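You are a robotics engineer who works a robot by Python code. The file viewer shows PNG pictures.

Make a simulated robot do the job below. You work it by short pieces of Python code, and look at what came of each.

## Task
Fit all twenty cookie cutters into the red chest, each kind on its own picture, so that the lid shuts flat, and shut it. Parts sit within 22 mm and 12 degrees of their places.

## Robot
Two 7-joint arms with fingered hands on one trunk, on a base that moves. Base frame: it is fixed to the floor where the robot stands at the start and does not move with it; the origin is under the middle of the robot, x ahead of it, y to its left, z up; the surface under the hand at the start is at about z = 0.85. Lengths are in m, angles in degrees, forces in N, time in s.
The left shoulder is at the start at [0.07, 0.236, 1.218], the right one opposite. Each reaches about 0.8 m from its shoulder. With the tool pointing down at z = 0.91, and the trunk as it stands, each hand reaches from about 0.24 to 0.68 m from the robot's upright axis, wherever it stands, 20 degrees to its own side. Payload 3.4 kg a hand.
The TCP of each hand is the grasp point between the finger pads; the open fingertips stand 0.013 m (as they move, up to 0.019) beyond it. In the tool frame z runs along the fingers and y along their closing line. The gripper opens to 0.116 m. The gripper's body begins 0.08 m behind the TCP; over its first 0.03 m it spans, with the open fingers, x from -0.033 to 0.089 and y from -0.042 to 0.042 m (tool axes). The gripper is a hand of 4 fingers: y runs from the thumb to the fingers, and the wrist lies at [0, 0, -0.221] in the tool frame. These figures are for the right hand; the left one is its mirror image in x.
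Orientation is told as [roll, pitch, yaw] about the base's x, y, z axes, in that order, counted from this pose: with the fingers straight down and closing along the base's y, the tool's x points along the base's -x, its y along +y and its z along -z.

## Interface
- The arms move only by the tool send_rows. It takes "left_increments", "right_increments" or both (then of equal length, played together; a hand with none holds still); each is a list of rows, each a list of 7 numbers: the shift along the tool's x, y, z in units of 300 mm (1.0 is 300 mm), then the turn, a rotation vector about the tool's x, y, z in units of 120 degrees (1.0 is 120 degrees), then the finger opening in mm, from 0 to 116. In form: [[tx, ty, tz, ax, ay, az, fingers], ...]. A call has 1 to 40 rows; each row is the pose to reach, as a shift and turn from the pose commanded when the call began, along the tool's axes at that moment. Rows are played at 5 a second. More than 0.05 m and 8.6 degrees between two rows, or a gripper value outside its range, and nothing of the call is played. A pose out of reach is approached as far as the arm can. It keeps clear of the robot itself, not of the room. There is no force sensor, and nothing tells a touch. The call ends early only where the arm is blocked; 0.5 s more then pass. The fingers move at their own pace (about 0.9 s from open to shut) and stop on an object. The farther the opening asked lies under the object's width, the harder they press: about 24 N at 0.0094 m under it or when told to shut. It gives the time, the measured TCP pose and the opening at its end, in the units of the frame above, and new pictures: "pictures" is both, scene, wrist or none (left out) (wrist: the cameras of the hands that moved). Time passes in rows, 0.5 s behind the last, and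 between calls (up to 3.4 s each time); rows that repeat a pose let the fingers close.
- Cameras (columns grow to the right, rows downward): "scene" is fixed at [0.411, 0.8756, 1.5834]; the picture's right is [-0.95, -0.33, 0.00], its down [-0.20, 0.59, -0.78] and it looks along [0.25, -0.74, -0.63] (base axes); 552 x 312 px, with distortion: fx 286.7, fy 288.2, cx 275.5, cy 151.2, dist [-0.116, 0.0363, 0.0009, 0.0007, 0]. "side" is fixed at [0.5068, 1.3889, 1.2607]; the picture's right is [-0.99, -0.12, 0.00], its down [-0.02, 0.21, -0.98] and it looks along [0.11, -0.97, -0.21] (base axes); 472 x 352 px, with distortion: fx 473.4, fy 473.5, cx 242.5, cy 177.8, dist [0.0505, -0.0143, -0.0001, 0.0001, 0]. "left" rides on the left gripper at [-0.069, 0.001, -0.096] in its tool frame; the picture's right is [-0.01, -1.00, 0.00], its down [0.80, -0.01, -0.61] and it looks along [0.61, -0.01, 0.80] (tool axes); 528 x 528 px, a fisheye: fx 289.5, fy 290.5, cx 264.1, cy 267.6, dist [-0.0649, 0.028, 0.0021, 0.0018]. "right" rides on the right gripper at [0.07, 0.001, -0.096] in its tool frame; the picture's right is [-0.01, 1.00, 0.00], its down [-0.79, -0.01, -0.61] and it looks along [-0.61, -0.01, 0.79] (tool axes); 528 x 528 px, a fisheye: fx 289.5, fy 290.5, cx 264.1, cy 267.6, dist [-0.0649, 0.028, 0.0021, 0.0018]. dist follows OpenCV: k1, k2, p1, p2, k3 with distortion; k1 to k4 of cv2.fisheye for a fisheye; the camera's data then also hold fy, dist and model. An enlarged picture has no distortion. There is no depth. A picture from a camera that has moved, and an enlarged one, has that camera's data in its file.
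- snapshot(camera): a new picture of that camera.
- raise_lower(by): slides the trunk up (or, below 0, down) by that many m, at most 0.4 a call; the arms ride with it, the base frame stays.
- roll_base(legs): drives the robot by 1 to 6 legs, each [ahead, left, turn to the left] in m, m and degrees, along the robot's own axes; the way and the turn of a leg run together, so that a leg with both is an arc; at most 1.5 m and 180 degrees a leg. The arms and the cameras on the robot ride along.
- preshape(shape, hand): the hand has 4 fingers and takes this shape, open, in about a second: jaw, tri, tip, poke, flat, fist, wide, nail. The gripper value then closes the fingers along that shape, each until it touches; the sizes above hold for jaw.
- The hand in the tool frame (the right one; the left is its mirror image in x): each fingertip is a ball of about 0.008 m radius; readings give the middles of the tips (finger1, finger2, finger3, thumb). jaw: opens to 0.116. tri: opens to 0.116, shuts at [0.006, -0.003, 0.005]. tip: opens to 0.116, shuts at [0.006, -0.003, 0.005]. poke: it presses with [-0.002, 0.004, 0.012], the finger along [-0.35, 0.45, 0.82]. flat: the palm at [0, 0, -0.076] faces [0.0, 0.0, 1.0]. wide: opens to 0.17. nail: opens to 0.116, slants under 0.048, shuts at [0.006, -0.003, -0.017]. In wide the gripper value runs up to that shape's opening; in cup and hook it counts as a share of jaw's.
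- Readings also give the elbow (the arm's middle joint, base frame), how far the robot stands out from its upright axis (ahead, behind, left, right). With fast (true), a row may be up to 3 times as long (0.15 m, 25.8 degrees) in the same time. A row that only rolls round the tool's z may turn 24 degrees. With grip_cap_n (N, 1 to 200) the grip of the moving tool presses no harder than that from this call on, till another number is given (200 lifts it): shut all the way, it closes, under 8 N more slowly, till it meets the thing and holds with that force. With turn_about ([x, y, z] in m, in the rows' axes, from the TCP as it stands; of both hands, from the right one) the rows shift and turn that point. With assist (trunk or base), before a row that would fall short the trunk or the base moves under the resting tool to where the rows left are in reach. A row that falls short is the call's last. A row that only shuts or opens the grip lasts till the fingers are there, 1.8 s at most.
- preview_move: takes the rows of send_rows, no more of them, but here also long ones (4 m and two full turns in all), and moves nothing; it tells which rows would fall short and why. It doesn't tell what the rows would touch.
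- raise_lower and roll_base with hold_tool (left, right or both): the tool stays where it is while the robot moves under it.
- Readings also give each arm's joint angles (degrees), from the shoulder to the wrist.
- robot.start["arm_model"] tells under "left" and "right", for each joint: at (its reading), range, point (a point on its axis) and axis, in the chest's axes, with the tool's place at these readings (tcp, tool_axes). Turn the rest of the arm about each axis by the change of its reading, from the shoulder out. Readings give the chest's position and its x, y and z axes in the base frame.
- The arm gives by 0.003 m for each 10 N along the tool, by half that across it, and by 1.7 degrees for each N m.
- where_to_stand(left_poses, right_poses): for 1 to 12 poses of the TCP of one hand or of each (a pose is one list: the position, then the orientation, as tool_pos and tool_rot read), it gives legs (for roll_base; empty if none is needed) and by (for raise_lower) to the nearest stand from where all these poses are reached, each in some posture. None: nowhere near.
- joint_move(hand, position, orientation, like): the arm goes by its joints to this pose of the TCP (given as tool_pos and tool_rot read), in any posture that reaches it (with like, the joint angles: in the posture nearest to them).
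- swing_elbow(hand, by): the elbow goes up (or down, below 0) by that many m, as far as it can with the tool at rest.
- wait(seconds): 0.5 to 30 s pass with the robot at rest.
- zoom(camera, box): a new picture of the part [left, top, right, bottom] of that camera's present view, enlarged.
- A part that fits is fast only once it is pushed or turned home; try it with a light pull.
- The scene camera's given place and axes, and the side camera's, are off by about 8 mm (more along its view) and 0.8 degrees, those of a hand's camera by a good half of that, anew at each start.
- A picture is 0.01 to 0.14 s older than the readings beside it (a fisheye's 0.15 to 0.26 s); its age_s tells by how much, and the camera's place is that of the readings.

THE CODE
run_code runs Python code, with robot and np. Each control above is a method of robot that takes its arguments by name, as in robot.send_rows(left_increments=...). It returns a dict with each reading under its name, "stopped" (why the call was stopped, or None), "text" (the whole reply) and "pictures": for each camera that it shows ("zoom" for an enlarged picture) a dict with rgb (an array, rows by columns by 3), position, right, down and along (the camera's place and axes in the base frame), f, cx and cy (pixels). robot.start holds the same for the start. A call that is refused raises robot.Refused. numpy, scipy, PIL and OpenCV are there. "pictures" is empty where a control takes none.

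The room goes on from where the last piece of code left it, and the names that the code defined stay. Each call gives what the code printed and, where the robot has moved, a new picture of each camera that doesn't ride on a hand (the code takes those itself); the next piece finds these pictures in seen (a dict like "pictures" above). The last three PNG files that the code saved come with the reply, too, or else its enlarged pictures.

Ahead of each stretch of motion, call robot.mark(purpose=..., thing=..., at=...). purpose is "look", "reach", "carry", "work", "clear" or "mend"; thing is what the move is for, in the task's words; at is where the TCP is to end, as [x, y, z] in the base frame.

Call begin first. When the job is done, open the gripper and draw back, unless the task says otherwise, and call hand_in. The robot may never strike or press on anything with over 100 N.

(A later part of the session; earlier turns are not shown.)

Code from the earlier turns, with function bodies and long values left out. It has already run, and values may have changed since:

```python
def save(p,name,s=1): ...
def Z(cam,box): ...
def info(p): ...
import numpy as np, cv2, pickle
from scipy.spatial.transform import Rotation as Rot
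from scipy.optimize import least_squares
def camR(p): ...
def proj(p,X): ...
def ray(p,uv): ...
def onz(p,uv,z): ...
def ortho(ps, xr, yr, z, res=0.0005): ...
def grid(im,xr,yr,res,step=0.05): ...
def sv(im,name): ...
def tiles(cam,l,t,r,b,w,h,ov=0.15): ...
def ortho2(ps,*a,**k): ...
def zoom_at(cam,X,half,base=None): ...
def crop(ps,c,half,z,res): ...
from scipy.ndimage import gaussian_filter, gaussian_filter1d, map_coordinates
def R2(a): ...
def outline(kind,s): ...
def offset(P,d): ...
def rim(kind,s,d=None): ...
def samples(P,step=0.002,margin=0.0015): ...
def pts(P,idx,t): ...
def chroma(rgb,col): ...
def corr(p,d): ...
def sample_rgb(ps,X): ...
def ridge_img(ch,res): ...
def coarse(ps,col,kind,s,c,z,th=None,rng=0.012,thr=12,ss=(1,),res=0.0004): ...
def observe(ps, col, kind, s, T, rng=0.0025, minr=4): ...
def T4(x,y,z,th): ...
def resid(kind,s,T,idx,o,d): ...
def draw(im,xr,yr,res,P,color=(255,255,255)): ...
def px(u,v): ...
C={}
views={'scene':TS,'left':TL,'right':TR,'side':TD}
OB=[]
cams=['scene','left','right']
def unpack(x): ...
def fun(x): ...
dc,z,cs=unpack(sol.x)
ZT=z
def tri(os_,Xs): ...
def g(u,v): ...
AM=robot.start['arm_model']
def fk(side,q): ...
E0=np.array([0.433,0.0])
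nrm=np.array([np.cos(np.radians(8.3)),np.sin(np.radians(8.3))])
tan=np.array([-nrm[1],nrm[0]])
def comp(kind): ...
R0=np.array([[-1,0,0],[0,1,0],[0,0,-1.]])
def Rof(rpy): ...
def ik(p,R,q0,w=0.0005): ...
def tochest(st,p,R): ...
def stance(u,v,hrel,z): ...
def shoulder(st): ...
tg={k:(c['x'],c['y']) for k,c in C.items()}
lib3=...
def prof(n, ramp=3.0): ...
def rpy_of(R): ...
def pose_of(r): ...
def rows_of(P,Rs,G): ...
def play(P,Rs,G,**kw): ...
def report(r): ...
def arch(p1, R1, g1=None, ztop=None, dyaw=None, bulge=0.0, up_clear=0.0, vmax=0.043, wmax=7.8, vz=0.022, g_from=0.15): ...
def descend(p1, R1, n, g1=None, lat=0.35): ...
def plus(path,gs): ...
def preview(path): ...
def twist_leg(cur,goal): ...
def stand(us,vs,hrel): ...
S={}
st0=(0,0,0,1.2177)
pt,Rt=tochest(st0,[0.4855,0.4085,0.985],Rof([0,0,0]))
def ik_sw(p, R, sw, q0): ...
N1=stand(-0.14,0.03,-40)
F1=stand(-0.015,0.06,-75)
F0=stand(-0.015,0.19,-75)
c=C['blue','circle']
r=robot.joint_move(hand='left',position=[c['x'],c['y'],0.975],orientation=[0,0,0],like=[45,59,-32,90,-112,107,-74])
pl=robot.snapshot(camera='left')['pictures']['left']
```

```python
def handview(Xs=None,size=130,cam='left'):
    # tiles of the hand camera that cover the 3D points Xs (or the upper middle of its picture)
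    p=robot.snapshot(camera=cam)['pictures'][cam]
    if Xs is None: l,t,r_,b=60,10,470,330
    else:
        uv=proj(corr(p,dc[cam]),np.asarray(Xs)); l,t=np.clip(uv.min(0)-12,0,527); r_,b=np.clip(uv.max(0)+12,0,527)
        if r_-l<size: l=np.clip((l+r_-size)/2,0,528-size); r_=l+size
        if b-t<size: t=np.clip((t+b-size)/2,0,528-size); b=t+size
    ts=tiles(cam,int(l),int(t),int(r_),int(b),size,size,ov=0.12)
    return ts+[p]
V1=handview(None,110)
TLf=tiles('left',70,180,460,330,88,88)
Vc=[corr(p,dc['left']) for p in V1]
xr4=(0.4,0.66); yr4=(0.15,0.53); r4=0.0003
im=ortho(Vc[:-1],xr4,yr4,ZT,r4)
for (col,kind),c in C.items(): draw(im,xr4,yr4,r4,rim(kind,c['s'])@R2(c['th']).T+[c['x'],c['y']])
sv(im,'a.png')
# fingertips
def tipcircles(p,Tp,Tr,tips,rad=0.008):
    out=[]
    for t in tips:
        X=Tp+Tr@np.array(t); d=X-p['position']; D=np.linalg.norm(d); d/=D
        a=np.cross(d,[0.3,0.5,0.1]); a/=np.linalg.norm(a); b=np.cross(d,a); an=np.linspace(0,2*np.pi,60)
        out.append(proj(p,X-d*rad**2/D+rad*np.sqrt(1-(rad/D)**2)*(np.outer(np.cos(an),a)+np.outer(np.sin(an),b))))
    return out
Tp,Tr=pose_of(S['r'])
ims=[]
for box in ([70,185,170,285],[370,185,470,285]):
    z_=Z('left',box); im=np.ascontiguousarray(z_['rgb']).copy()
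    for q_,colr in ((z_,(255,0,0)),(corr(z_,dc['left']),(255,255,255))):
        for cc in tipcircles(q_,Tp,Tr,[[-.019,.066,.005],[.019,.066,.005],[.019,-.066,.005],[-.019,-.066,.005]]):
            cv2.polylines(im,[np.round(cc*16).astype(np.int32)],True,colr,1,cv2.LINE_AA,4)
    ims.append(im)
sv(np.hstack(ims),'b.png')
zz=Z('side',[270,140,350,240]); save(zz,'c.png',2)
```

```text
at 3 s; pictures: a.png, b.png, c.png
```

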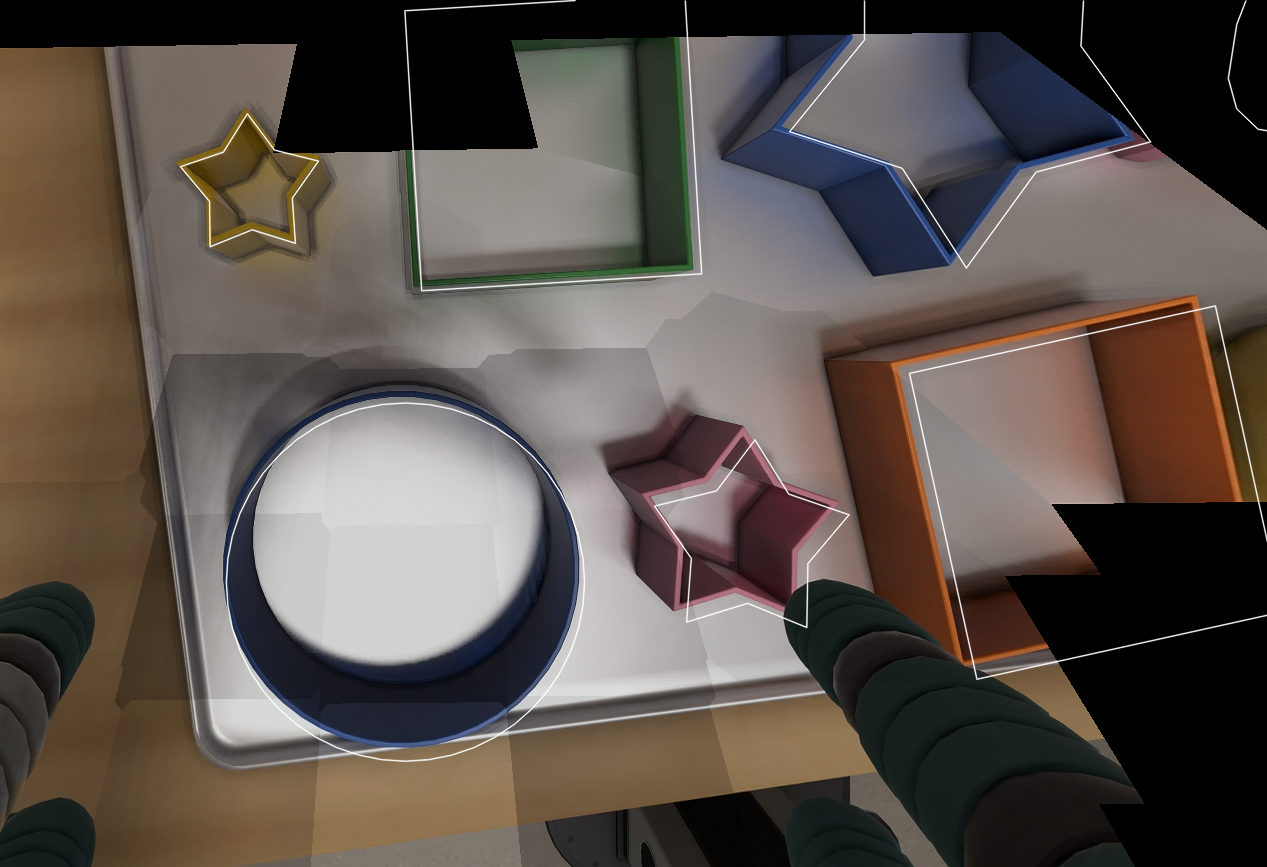

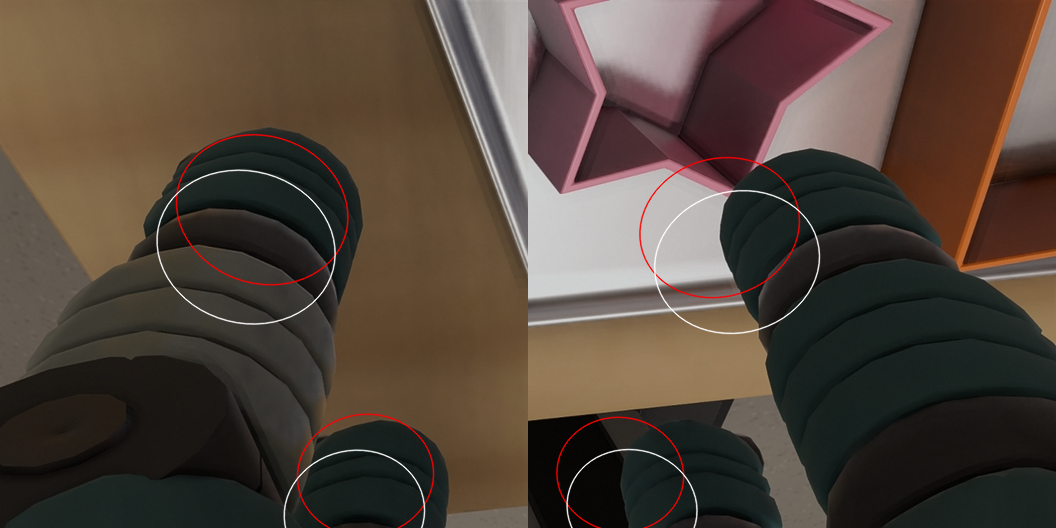

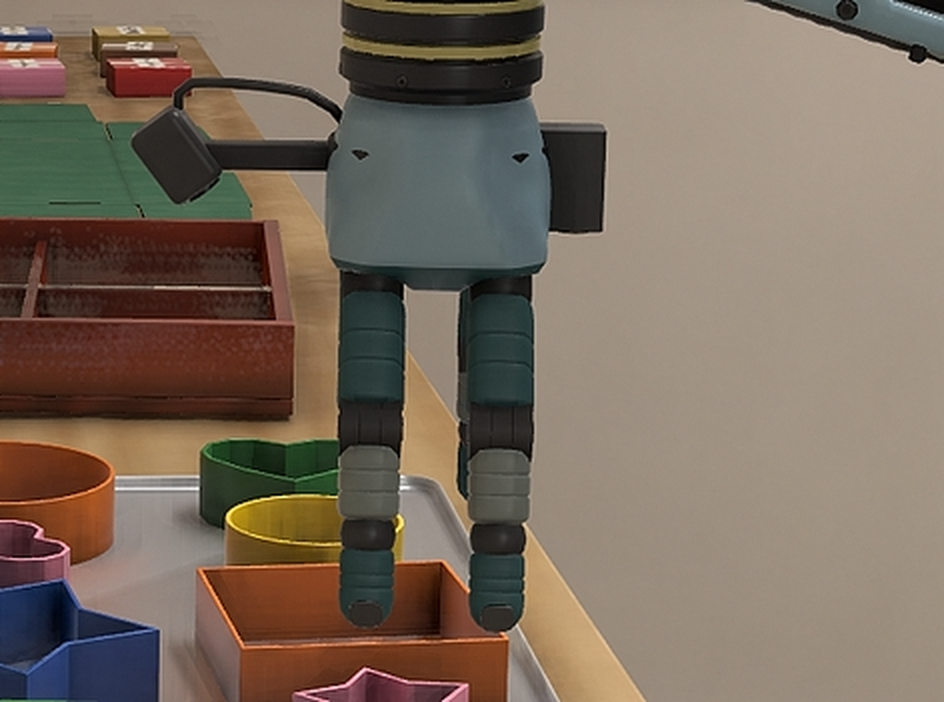

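```python
def mount_of(p,r,side='left'):
    Tp=np.array(r[side+'_tool_pos']); Tr=Rof(r[side+'_tool_rot']); return Tr.T@(p['position']-Tp), camR(p)@Tr
print(mount_of(p0_left,robot.start)); print(mount_of(pl,S['r'])); print(mount_of(p0_right,robot.start,'right'))
MN={'left':(np.array([-0.069,0.001,-0.096]),Rot.from_matrix([mount_of(p0_left,robot.start)[1],mount_of(pl,S['r'])[1]]).mean().as_matrix()),
    'right':(np.array([0.07,0.001,-0.096]),mount_of(p0_right,robot.start,'right')[1])}
def in_tool(p,side='left'):
    q=dict(p); q['position']=MN[side][0]; q['right'],q['down'],q['along']=MN[side][1]; return q
def tip_edges(side,tips,d0,show):
    full=robot.snapshot(camera=side)['pictures'][side]; obs=[]; ims=[]
    for t in tips:
        t=np.array(t); q=corr(in_tool(full,side),d0); u,v=proj(q,t)
        z_=in_tool(Z(side,[int(u)-44,int(v)-44,int(u)+44,int(v)+44]),side); qz=corr(z_,d0)
        d=t-qz['position']; D=np.linalg.norm(d); d/=D; a=np.array([0,0,1.])-d*d[2]; a/=np.linalg.norm(a); b=np.cross(d,a)
        im=np.ascontiguousarray(z_['rgb']).copy(); f=z_['rgb'].astype(np.float32); tealness=gaussian_filter((f[...,1]-f[...,0])/(f.sum(2)+30),1.0)
        rr=np.linspace(0.002,0.017,151)
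        for an in np.radians(np.arange(-60,61,8)):
            X=t+np.outer(rr,np.cos(an)*a+np.sin(an)*b); uv=proj(qz,X); pr=map_coordinates(tealness,[uv[:,1],uv[:,0]],order=1,mode='nearest')
            gsm=-gaussian_filter1d(pr,2,order=1); j=gsm.argmax()
            if gsm[j]<0.002: continue
            obs.append((t,ray(z_,uv[j])@camR(z_).T)); cv2.circle(im,tuple(int(x) for x in np.round(uv[j])),2,(255,255,0),-1)
        ims.append(im)
    sv(np.vstack([np.hstack(ims[:2]),np.hstack(ims[2:])]),show); return obs
tips0=[[-.019,.066,.005],[.019,.066,.005],[.019,-.066,.005],[-.019,-.066,.005]]
TO={}
for side,show in (('left','a.png'),('right','b.png')):
    d0=np.zeros(6)
    for it in range(2):
        ob=tip_edges(side,tips0,d0,show)
        Tt=np.array([o[0] for o in ob]); Dd=np.array([o[1] for o in ob])
        def ft(x):
            q=corr(in_tool(p0_left,side),x[:6]); d=Dd@camR(q); v=Tt-q['position']
            return np.r_[(np.linalg.norm(np.cross(v,d),axis=1)-x[6])/0.0003,x[:3]/0.005,x[3:6]/0.004,(x[6]-0.008)/0.001]
        s=least_squares(ft,np.r_[d0,0.008],loss='soft_l1'); d0=s.x[:6]
        print(side,len(ob),np.degrees(d0[:3]).round(2),(d0[3:]*1000).round(1),s.x[6].round(4),np.median(abs(s.fun)).round(2))
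    TO[side]=(Tt,Dd); dc[side+'_tip']=d0
```

```text
(array([-0.06733182,  0.00103172, -0.09641961]), array([[-0.00830089, -0.99996454,  0.00142139],
       [ 0.79512678, -0.00746245, -0.60639733],
       [ 0.60638643, -0.00390345,  0.79516052]]))
(array([-0.06990007, -0.00036059, -0.09699933]), array([[-0.00908115, -0.99995691,  0.00192665],
       [ 0.79484212, -0.00838745, -0.60675831],
       [ 0.60674833, -0.00397868,  0.79488404]]))
(array([ 0.07003513,  0.0007    , -0.09452238]), array([[-0.0086942 ,  0.99996076,  0.00169983],
       [-0.796127  , -0.00589335, -0.60510087],
       [-0.60506711, -0.00661414,  0.796147  ]]))
left 60 [ 2.73  1.61 -0.03] [-0.6  6.1 -7. ] 0.0087 2.18
left 59 [3.04 1.48 0.48] [-1.3  8.6 -8.9] 0.007 2.08
right 63 [-1.06  0.37  0.03] [-2.  -5.7 -8. ] 0.0081 0.39
right 64 [-0.85  0.38  0.  ] [-2.1 -5.  -7.9] 0.0079 0.27
at 3 s; pictures: a.png, b.png
```

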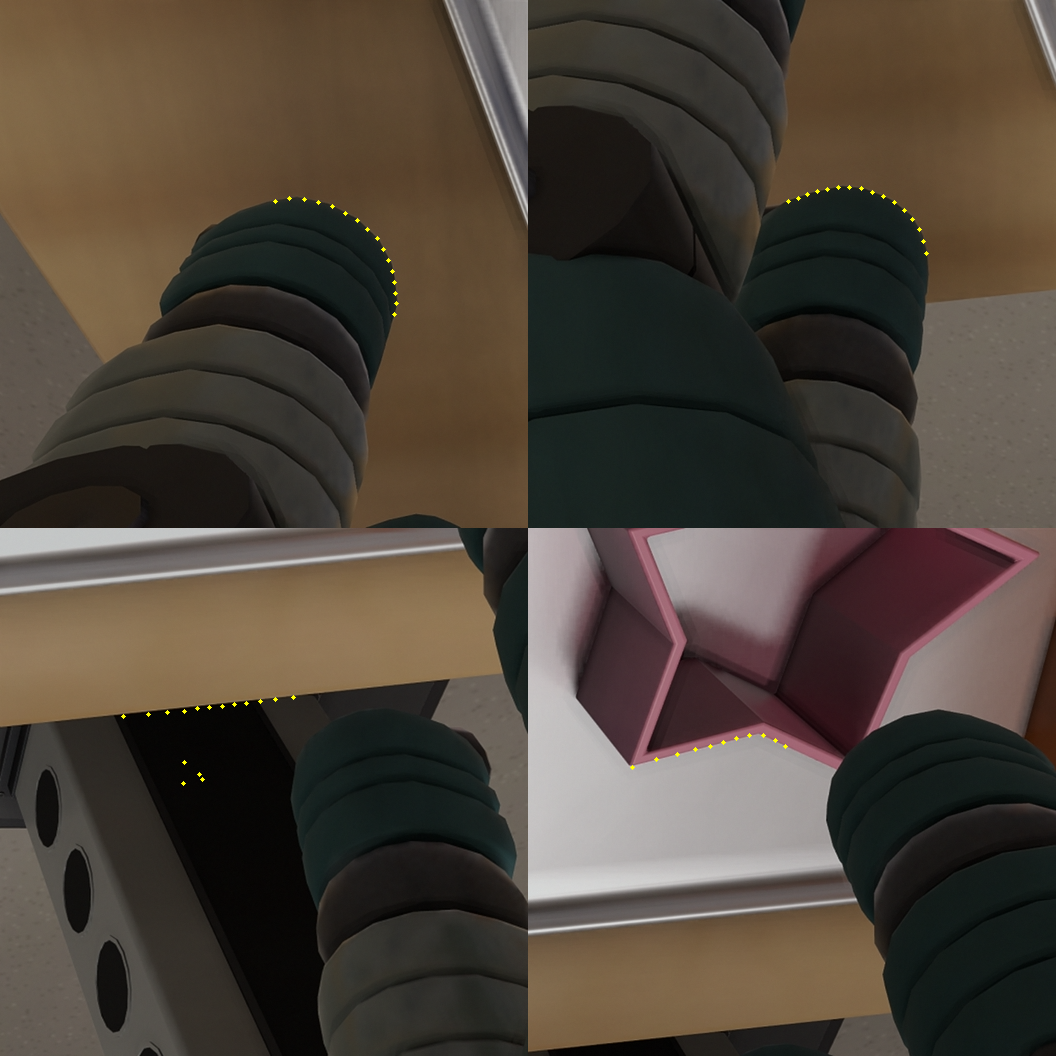

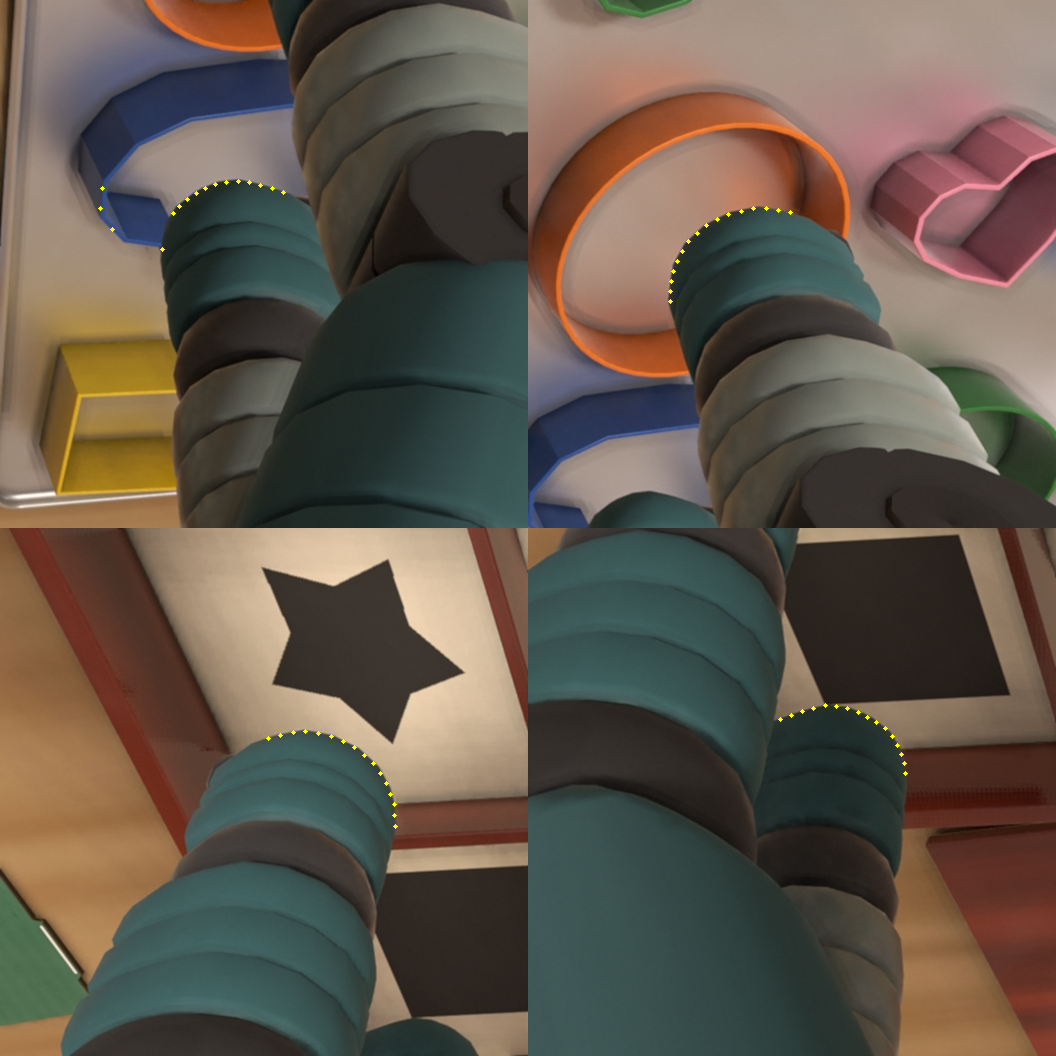

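```python
side='left'; d0=np.array([0,0,0,-0.005,0.001,0.006])
for it in range(2):
    ob=tip_edges(side,tips0,d0,'a.png')
    Tt=np.array([o[0] for o in ob]); Dd=np.array([o[1] for o in ob])
    s=least_squares(ft,np.r_[d0,0.008],loss='cauchy'); d0=s.x[:6]
    print(side,len(ob),np.degrees(d0[:3]).round(2),(d0[3:]*1000).round(1),s.x[6].round(4),np.median(abs(s.fun)).round(2))
TO[side]=(Tt,Dd); dc['left_tip']=d0
def collect(ts,d,ks,z=None,rng=0.008,ss=(0.97,0.985,1,1.015,1.03)):
    out=[]; tc=[corr(p,d) for p in ts]; z=ZT if z is None else z
    for k in ks:
        c=C[k]; b=coarse(tc,*k,c['s'],(c['x'],c['y']),z,c['th'],rng=rng,thr=3,ss=ss)
        i,Y,v,n=observe(tc,*k,b[4],T4(b[1],b[2],z,b[3]),rng=0.002)
        p=tc[0]; dd=(Y-p['position'])@camR(p).T; dd/=np.linalg.norm(dd,axis=1,keepdims=True)
        out.append((k,i,dd)); print(k,round(b[0],1),np.round([b[1]-c['x'],b[2]-c['y']],4),round(b[3]-c['th'],1),round(b[4]/c['s'],3),len(i),n)
    return out
def meta(p): return {k:v for k,v in p.items() if k!='rgb'}
VW=[dict(cam=cam,p=meta(views[cam][0]),obs=[(k,i,d) for c_,k,i,d in OB if c_==cam]) for cam in cams]
VW.append(dict(cam='left',p=meta(V1[0]),obs=collect(V1,dc['left'],[('blue','circle'),('pink','star'),('yellow','star'),('green','square'),('orange','square')])))
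LOG=[dict(cmd=(np.array([0.4855,0.4085,0.975]),Rof([0,0,0])),read=pose_of(S['r']),cam=meta(pl),view=3)]
```

```text
left 64 [-0.49 -0.03  0.23] [-3.9 -1.5  5.8] 0.0077 0.35
left 64 [-0.58  0.02  0.22] [-4.1 -1.9  5.9] 0.0078 0.36
('blue', 'circle') 20.3 [0.0043 0.0015] -0.0 0.97 96 96
('pink', 'star') 51.7 [0.0037 0.0037] 0.0 0.985 77 80
('yellow', 'star') 42.0 [0.0011 0.0003] 0.0 0.985 43 50
('green', 'square') 21.6 [0.0012 0.0024] 0.0 0.985 93 160
('orange', 'square') 53.7 [0.0038 0.0062] 0.0 0.97 161 176
at 3 s; pictures: a.png
```

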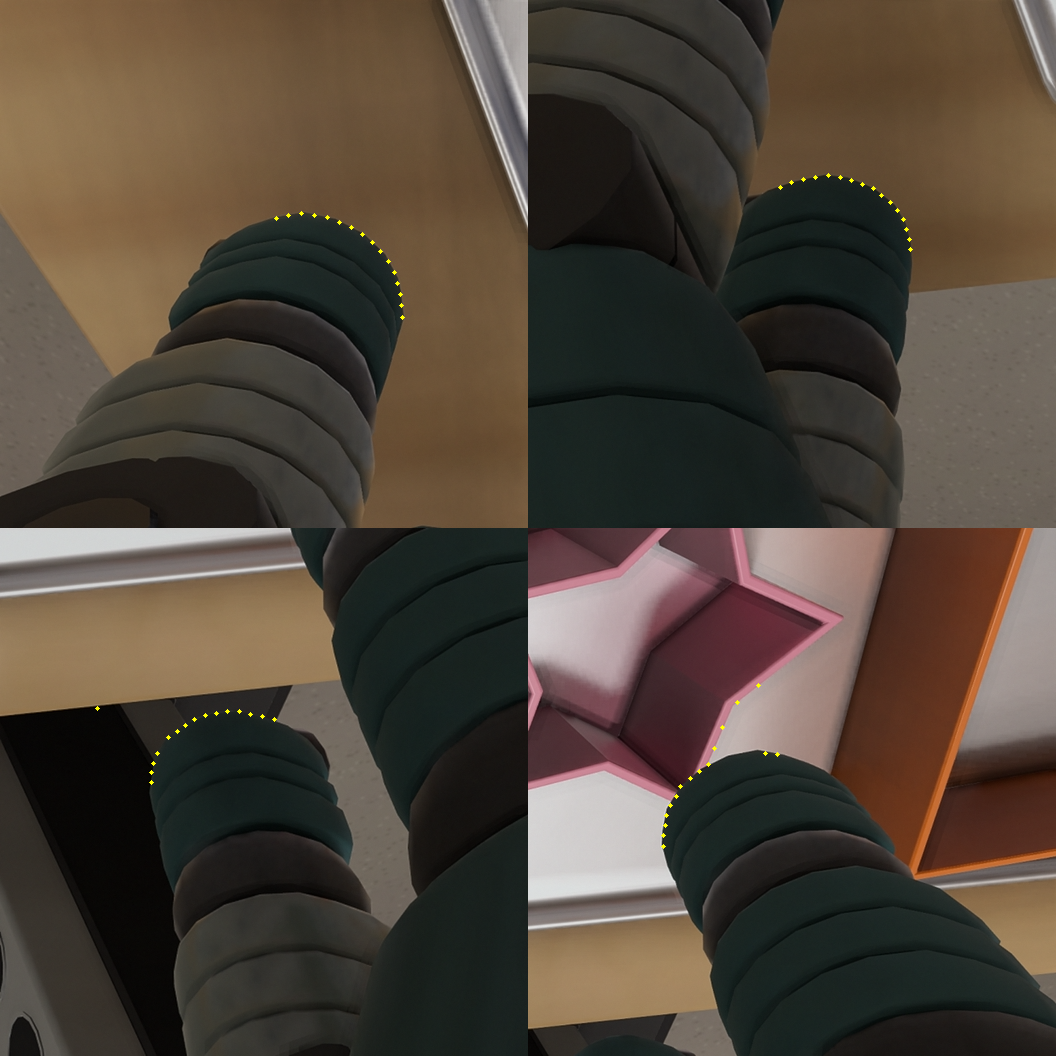

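```python
from scipy.sparse import lil_matrix
def soft(r,c=0.5): return np.sign(r)*np.sqrt(2*c*c*(np.sqrt(1+r*r/c/c)-1))
def cauchy(r,c=0.7): return np.sign(r)*c*np.sqrt(np.log1p(r*r/c/c))
def BA(sp=0.0007,sr=0.1,shape=False):
    # unknowns: camera mounts, rim heights, sizes, poses of each lying cutter, the noise of each hand view
    global ZT,ZC
    inst=sorted({o[0] for v in VW for o in v['obs']},key=str); hv=[j for j,v in enumerate(VW) if v['cam']!='scene']
    ks=list(C); n0=18+3; n1=n0+len(ks); n2=n1+3*len(inst)
    st=lambda k: (C[k] if len(k)==2 else PL[k])
    x0=np.r_[np.concatenate([dc[c] for c in cams]),ZT,ZC,0.008,[C[k]['s'] for k in ks],np.array([[st(k)['x'],st(k)['y'],st(k)['th']] for k in inst]).ravel(),np.concatenate([VW[j].get('n',np.zeros(6)) for j in hv])]
    blocks=[]
    for j,v in enumerate(VW):
        ci=cams.index(v['cam']); base=list(range(6*ci,6*ci+6))+(list(range(n2+6*hv.index(j),n2+6*hv.index(j)+6)) if j in hv else [])
        for k,i,d in v['obs']:
            a=inst.index(k); idx=base+[18 if len(k)==2 else 19,n0+ks.index(k[:2])]+list(range(n1+3*a,n1+3*a+3))
            def f(y,v=v,k=k,i=i,d=d,h=j in hv):
                q=corr(v['p'],y[:6]+(y[6:12] if h else 0)); z,s,cx,cy,th=y[-5:]
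                return cauchy(resid(k[1],s,T4(cx,cy,z,th),i,q['position'],d@camR(q))/0.0005)
            blocks.append((idx,f))
    for side in ('left','right'):
        ci=cams.index(side)
        def f(y,side=side):
            q=corr(in_tool(p0_left,side),y[:6]); d=TO[side][1]@camR(q); v=TO[side][0]-q['position']
            return cauchy((np.linalg.norm(np.cross(v,d),axis=1)-y[6])/0.0012,0.4)
        blocks.append((list(range(6*ci,6*ci+6))+[20],f))
    for ci,c in enumerate(cams):
        s=(np.radians(0.8),0.008) if c=='scene' else (np.radians(0.45),0.005)
        blocks.append((list(range(6*ci,6*ci+6)),lambda y,s=s: np.r_[y[:3]/s[0],y[3:]/s[1]]))
    for a,j in enumerate(hv):
        m=VW[j].get('loose',1)
        blocks.append((list(range(n2+6*a,n2+6*a+6)),lambda y,m=m: np.r_[y[:3]/np.radians(sr),y[3:]/sp]/m))
    blocks.append(([18,19,20],lambda y: np.array([(y[1]-y[0]-0.006)/0.01,(y[2]-0.008)/0.0003])))
    for a,k in enumerate(inst):
        if k[1]=='circle': blocks.append(([n1+3*a+2],lambda y:y))
    x=x0.copy(); eps=np.full(len(x),1e-6); eps[n1+2:n2:3]=1e-4
    for it in range(12):
        Hs=np.zeros((len(x),len(x))); gr=np.zeros(len(x)); cost=0
        for idx,f in blocks:
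            y=x[idx]; r0=f(y); J=np.stack([(f(y+np.eye(len(y))[a]*eps[idx[a]])-r0)/eps[idx[a]] for a in range(len(y))],1)
            Hs[np.ix_(idx,idx)]+=J.T@J; gr[idx]+=J.T@r0; cost+=r0@r0
        Hd=Hs+np.diag(np.diag(Hs)*1e-9+1e-9); dx=-np.linalg.solve(Hd,gr)
        for stp in (1,0.5,0.25,0.1,0):
            c2=sum(float(np.sum(f((x+stp*dx)[idx])**2)) for idx,f in blocks)
            if c2<cost: break
        x+=stp*dx
        if cost-c2<0.05: break
    sd=np.sqrt(np.diag(np.linalg.inv(Hd)))
    for ci,c in enumerate(cams):
        dc[c]=x[6*ci:6*ci+6]; print(c,np.degrees(dc[c][:3]).round(2),(dc[c][3:]*1000).round(1),'sd',np.degrees(sd[6*ci:6*ci+3]).round(2),(sd[6*ci+3:6*ci+6]*1000).round(1))
    ZT,ZC=x[18],x[19]; print('iters',it,'cost',round(cost,1),'ZT %.4f (%.4f) ZC %.4f (%.4f) ball %.4f'%(ZT,sd[18],ZC,sd[19],x[20]))
    for a,k in enumerate(ks): C[k]['s']=x[n0+a]
    for a,k in enumerate(inst): st(k).update(x=x[n1+3*a],y=x[n1+3*a+1],th=x[n1+3*a+2])
    for a,j in enumerate(hv):
        VW[j]['n']=x[n2+6*a:n2+6*a+6]; print(' view',j,np.degrees(VW[j]['n'][:3]).round(2),(VW[j]['n'][3:]*1000).round(1))
PL={}; ZC=ZT+0.006
dc['left']=np.r_[dc['left'][:3],dc['left_tip'][3:]]
BA()
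for k in sorted(C,key=lambda k:(k[1],C[k]['s'])): print(k,{a:round(float(b),4) for a,b in C[k].items()})
Vc=[corr(p,dc['left']+VW[3]['n']) for p in V1]
im=ortho(Vc[:-1],xr4,yr4,ZT,r4)
for (col,kind),c in C.items(): draw(im,xr4,yr4,r4,rim(kind,c['s'])@R2(c['th']).T+[c['x'],c['y']])
sv(im,'a.png')
```

```text
scene [0.04 0.24 0.58] [-0.1  1.2 -5.1] sd [0.03 0.08 0.06] [1.4 0.9 1.6]
left [-0.04  0.26  0.18] [-4.6 -0.9  5.8] sd [0.1  0.09 0.1 ] [0.3 0.4 0.7]
right [0.13 0.59 0.05] [-2.5 -2.6 -8.1] sd [0.1  0.11 0.11] [0.4 0.4 0.7]
iters 11 cost 587.0 ZT 0.8855 (0.0009) ZC 0.8915 (0.0100) ball 0.0078
 view 1 [ 0.05  0.05 -0.03] [ 0.6 -0.8 -0. ]
 view 2 [0.   0.08 0.02] [ 0.8  0.2 -0.3]
 view 3 [-0.03 -0.02  0.03] [-0.4  0.4 -0. ]
('yellow', 'circle') {'x': 0.5229, 'y': 0.0945, 'th': -0.0, 's': 0.0358}
('pink', 'circle') {'x': 0.8874, 'y': 0.2517, 'th': -0.0, 's': 0.0407}
('green', 'circle') {'x': 0.769, 'y': 0.173, 'th': -0.0, 's': 0.0455}
('orange', 'circle') {'x': 0.6586, 'y': 0.0372, 'th': 0.0, 's': 0.0507}
('blue', 'circle') {'x': 0.4817, 'y': 0.4137, 'th': 0.0, 's': 0.0555}
('yellow', 'heart') {'x': 0.7628, 'y': 0.2548, 'th': 141.3059, 's': 0.019}
('pink', 'heart') {'x': 0.6482, 'y': 0.1414, 'th': 208.3086, 's': 0.0286}
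('green', 'heart') {'x': 0.5351, 'y': 0.0034, 'th': 275.4117, 's': 0.0379}
('orange', 'heart') {'x': 0.907, 'y': 0.1562, 'th': 250.2472, 's': 0.0474}
('blue', 'heart') {'x': 0.7709, 'y': 0.064, 'th': -42.648, 's': 0.0567}
('yellow', 'square') {'x': 0.9134, 'y': 0.0498, 'th': 3.4229, 's': 0.0339}
('pink', 'square') {'x': 0.7327, 'y': 0.4576, 'th': 12.424, 's': 0.0388}
('green', 'square') {'x': 0.6156, 'y': 0.3686, 'th': 3.371, 's': 0.0437}
('orange', 'square') {'x': 0.5089, 'y': 0.2035, 'th': 12.3925, 's': 0.0487}
('blue', 'square') {'x': 0.8723, 'y': 0.3668, 'th': 3.3522, 's': 0.0535}
('yellow', 'star') {'x': 0.6022, 'y': 0.4608, 'th': 2.2945, 's': 0.0239}
('pink', 'star') {'x': 0.4938, 'y': 0.3087, 'th': 69.3632, 's': 0.0329}
('green', 'star') {'x': 0.8616, 'y': 0.4815, 'th': 44.4662, 's': 0.0418}
('orange', 'star') {'x': 0.7508, 'y': 0.3452, 'th': 39.232, 's': 0.0507}
('blue', 'star') {'x': 0.635, 'y': 0.2412, 'th': 34.3537, 's': 0.0596}
at 3 s; pictures: a.png
```

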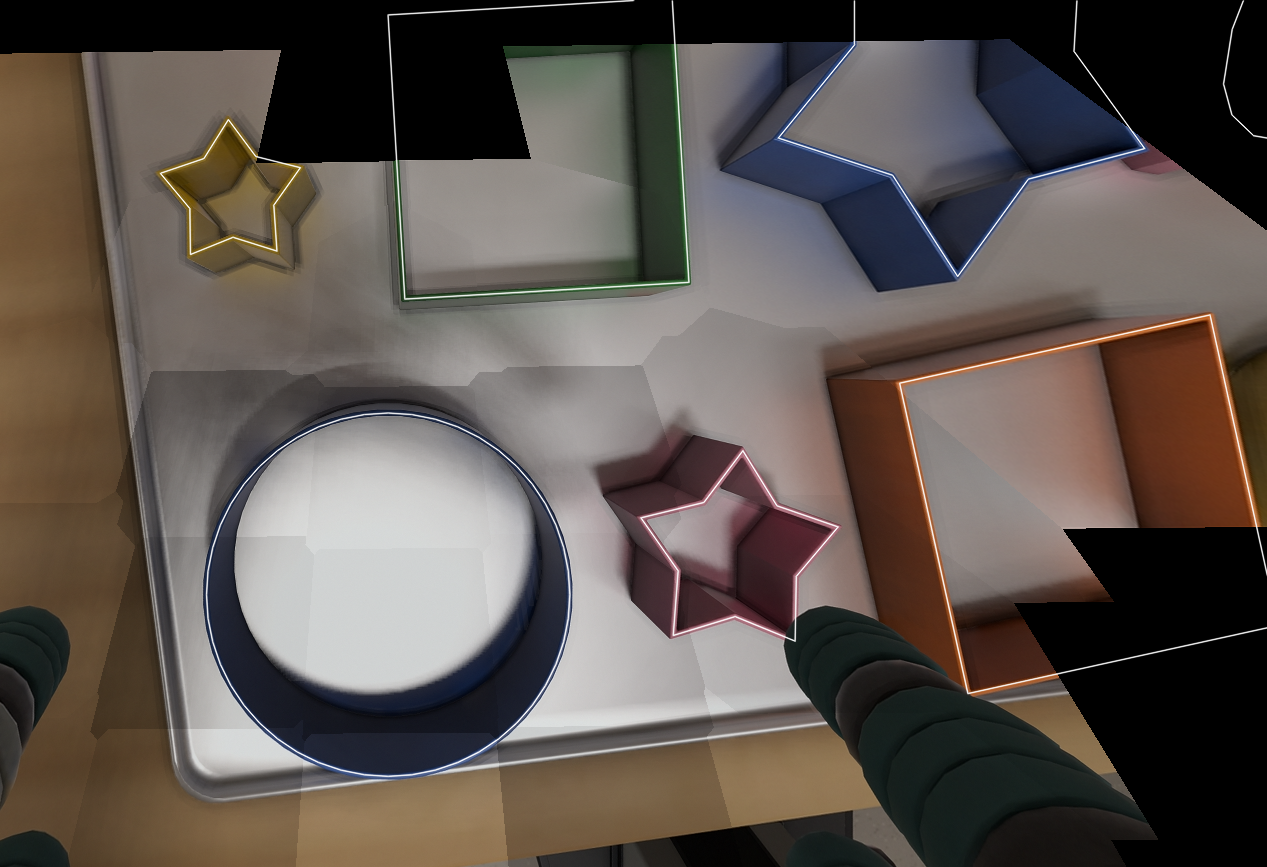

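```python
HC=0.028
c=C['blue','circle']
def g_in(k):
    s=C[k]['s']-0.002
    return 1000*(2*np.sqrt((s-0.008)**2-0.019**2)-0.016) if k[1]=='circle' else 1000*(2*s-0.032)
print([ (k,round(g_in(k),1)) for k in C if k[1] in('circle','square')])
gi=g_in(('blue','circle'))
robot.mark(purpose='reach',thing='blue round cookie cutter',at=[c['x'],c['y'],ZT-0.006])
path=plus(descend([c['x'],c['y'],ZT-0.006],Rof([0,0,0]),9,g1=gi-14,lat=0.5),[gi-4,gi+6,gi+6])
preview(path)
r=play(*path,grip_cap_n=10); print(r['left_fingertips'])
pl=robot.snapshot(camera='left')['pictures']['left']; print(info(pl)['position']); save(pl,'a.png',2)
LOG.append(dict(cmd=(S['p'],S['R']),read=pose_of(r),cam=meta(pl)))
zz=Z('side',[265,205,345,285]); save(zz,'b.png',2)
zz=Z('scene',[265,205,345,270]); save(zz,'c.png',2)
```

```text
[(('blue', 'square'), np.float64(71.1)), (('pink', 'circle'), np.float64(32.2)), (('yellow', 'square'), np.float64(31.7)), (('pink', 'square'), np.float64(41.5)), (('green', 'circle'), np.float64(44.0)), (('green', 'square'), np.float64(51.4)), (('orange', 'circle'), np.float64(55.9)), (('blue', 'circle'), np.float64(66.7)), (('orange', 'square'), np.float64(61.4)), (('yellow', 'circle'), np.float64(18.9))]
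12 rows: every row is in reach
left fingertips at the last pose, as now bent (base frame): [[0.501, 0.48, 0.874], [0.463, 0.48, 0.874], [0.463, 0.348, 0.874], [0.501, 0.348, 0.874]]
t 6.8 stopped=None pos [0.4797 0.4133 0.8803] rot [-0.2, 0.0, 0.1] gap 71.4 | err mm [-2.  -0.4  0.8] deg [-0.2 -0.   0.1] | q [  35   60  -36   87 -115   92  -76] elbow z 1.107 chest z 1.218
[[-0.0185, 0.0441, 0.0047], [0.0196, 0.0443, 0.0047], [0.0186, -0.044, 0.0044], [-0.0191, -0.044, 0.0043]]
[0.5482 0.4138 0.9754]
at 7 s; pictures: scene, side, a.png, b.png, c.png
```

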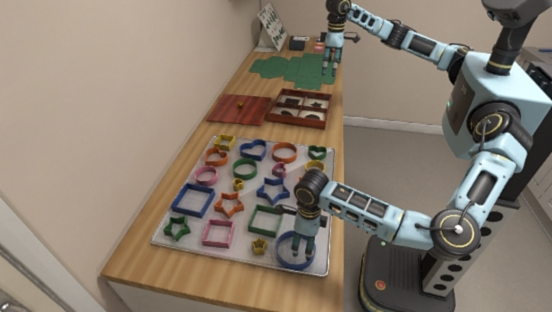

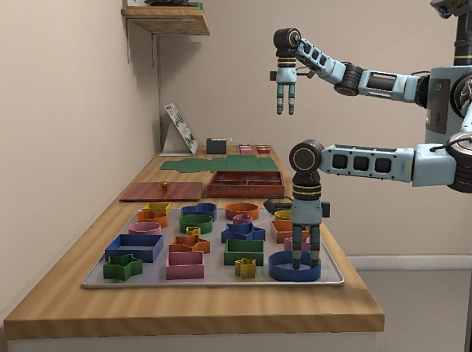

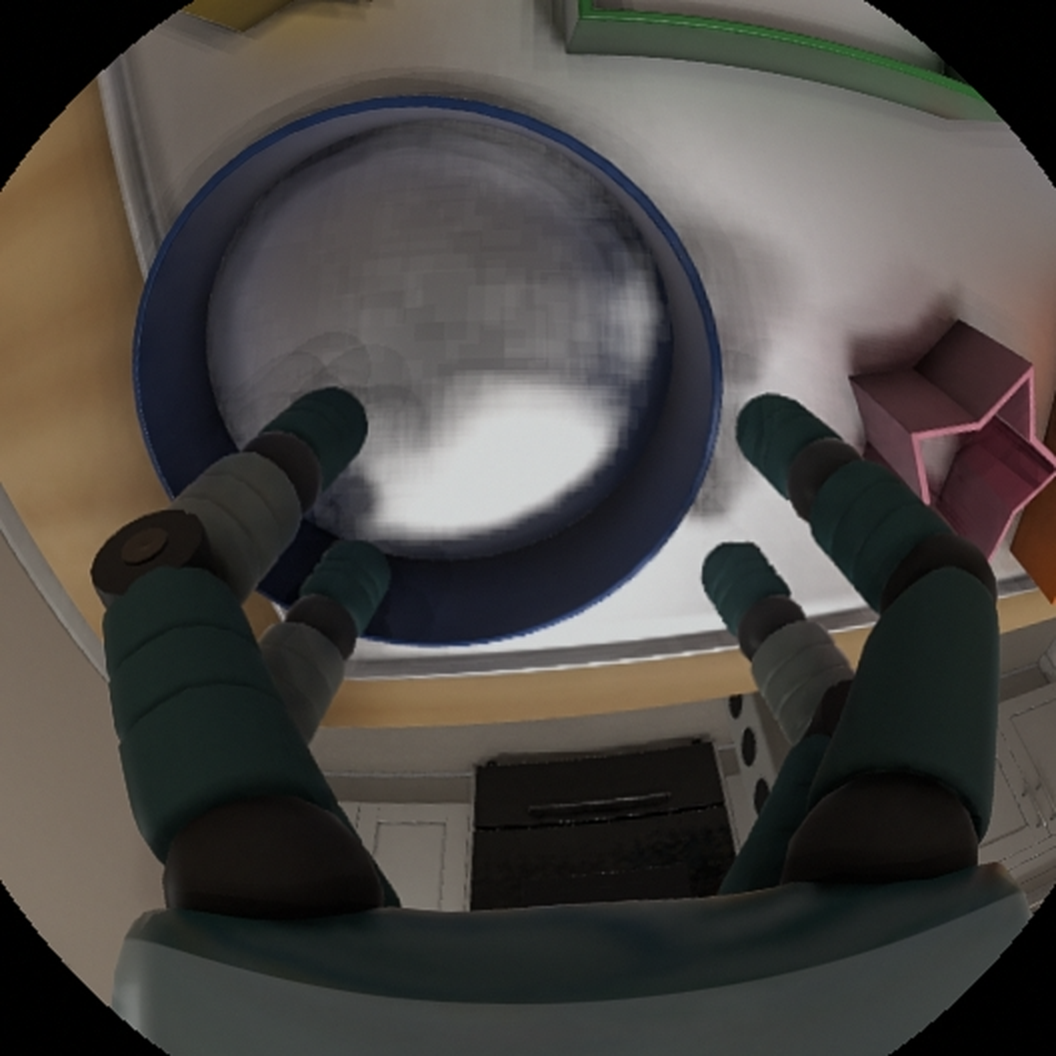

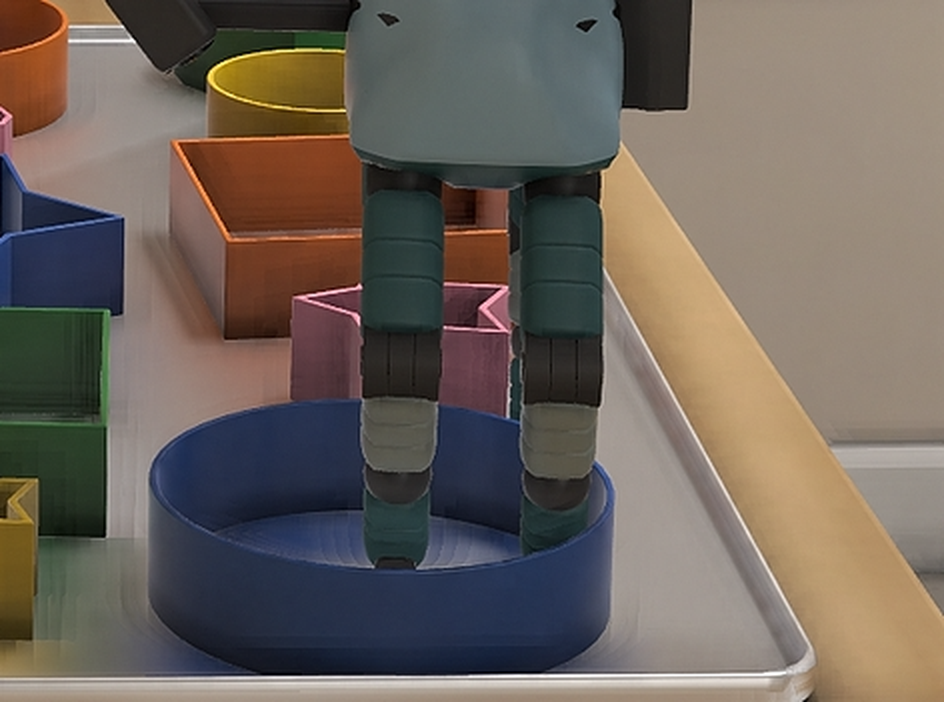

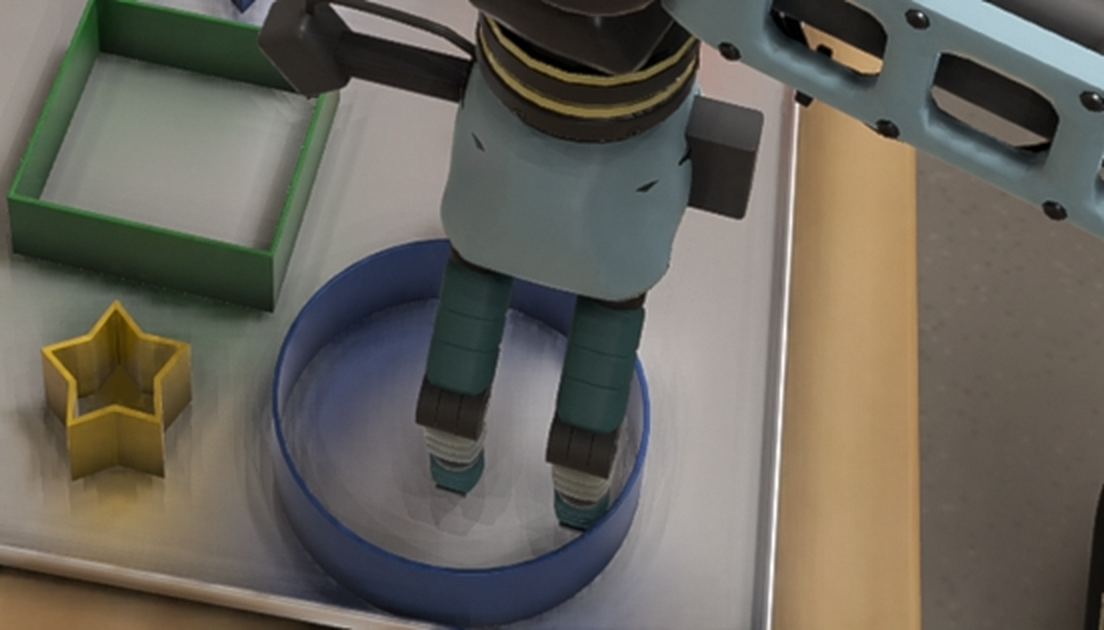

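```python
def finger_plane(p,xp=-0.019,res=0.0002):
    q=corr(in_tool(p),dc['left']); ys=np.arange(0.09,-0.09,-res); zs=np.arange(-0.09,0.03,res)
    Zg,Yg=np.meshgrid(zs,ys,indexing='ij'); G=np.stack([np.full_like(Zg,xp),Yg,Zg],-1); uv=proj(q,G).astype(np.float32)
    im=cv2.remap(np.ascontiguousarray(p['rgb']),uv[...,0],uv[...,1],cv2.INTER_CUBIC); im=(255*(im/255.)**0.6).astype(np.uint8)
    for y in np.arange(-0.08,0.081,0.02): u=int((0.09-y)/res); cv2.line(im,(u,0),(u,600),(255,255,255),1); cv2.putText(im,'%d'%round(y*1000),(u+2,12),0,0.4,(255,255,0),1)
    for z in np.arange(-0.08,0.021,0.02): v=int((z+0.09)/res); cv2.line(im,(0,v),(900,v),(255,255,255),1); cv2.putText(im,'%d'%round(z*1000),(2,v-2),0,0.4,(255,255,0),1)
    return im
sv(np.vstack([finger_plane(p0_left),finger_plane(pl)]),'a.png')
sv(np.vstack([finger_plane(p0_left,-0.029),finger_plane(pl,-0.029)]),'b.png')
V2=handview(None,130); Vc=[corr(p,dc['left']) for p in V2]
b=coarse(Vc,'blue','circle',C['blue','circle']['s'],(0.505,0.44),ZT,rng=0.02,ss=(0.98,0.99,1,1.01,1.02)); print(b)
xr4=(0.4,0.64); yr4=(0.26,0.53); r4=0.0003
im=ortho(Vc,xr4,yr4,ZT,r4)
for (col,kind),c in C.items(): draw(im,xr4,yr4,r4,rim(kind,c['s'])@R2(c['th']).T+[c['x'],c['y']])
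draw(im,xr4,yr4,r4,rim('circle',b[4])+[b[1],b[2]],(255,255,0))
sv(im,'c.png')
```

```text
(17.55753517150879, np.float64(0.5028642643691774), np.float64(0.4390642643691774), 0.0, np.float64(0.05439931938786257))
at 7 s; pictures: a.png, b.png, c.png
```

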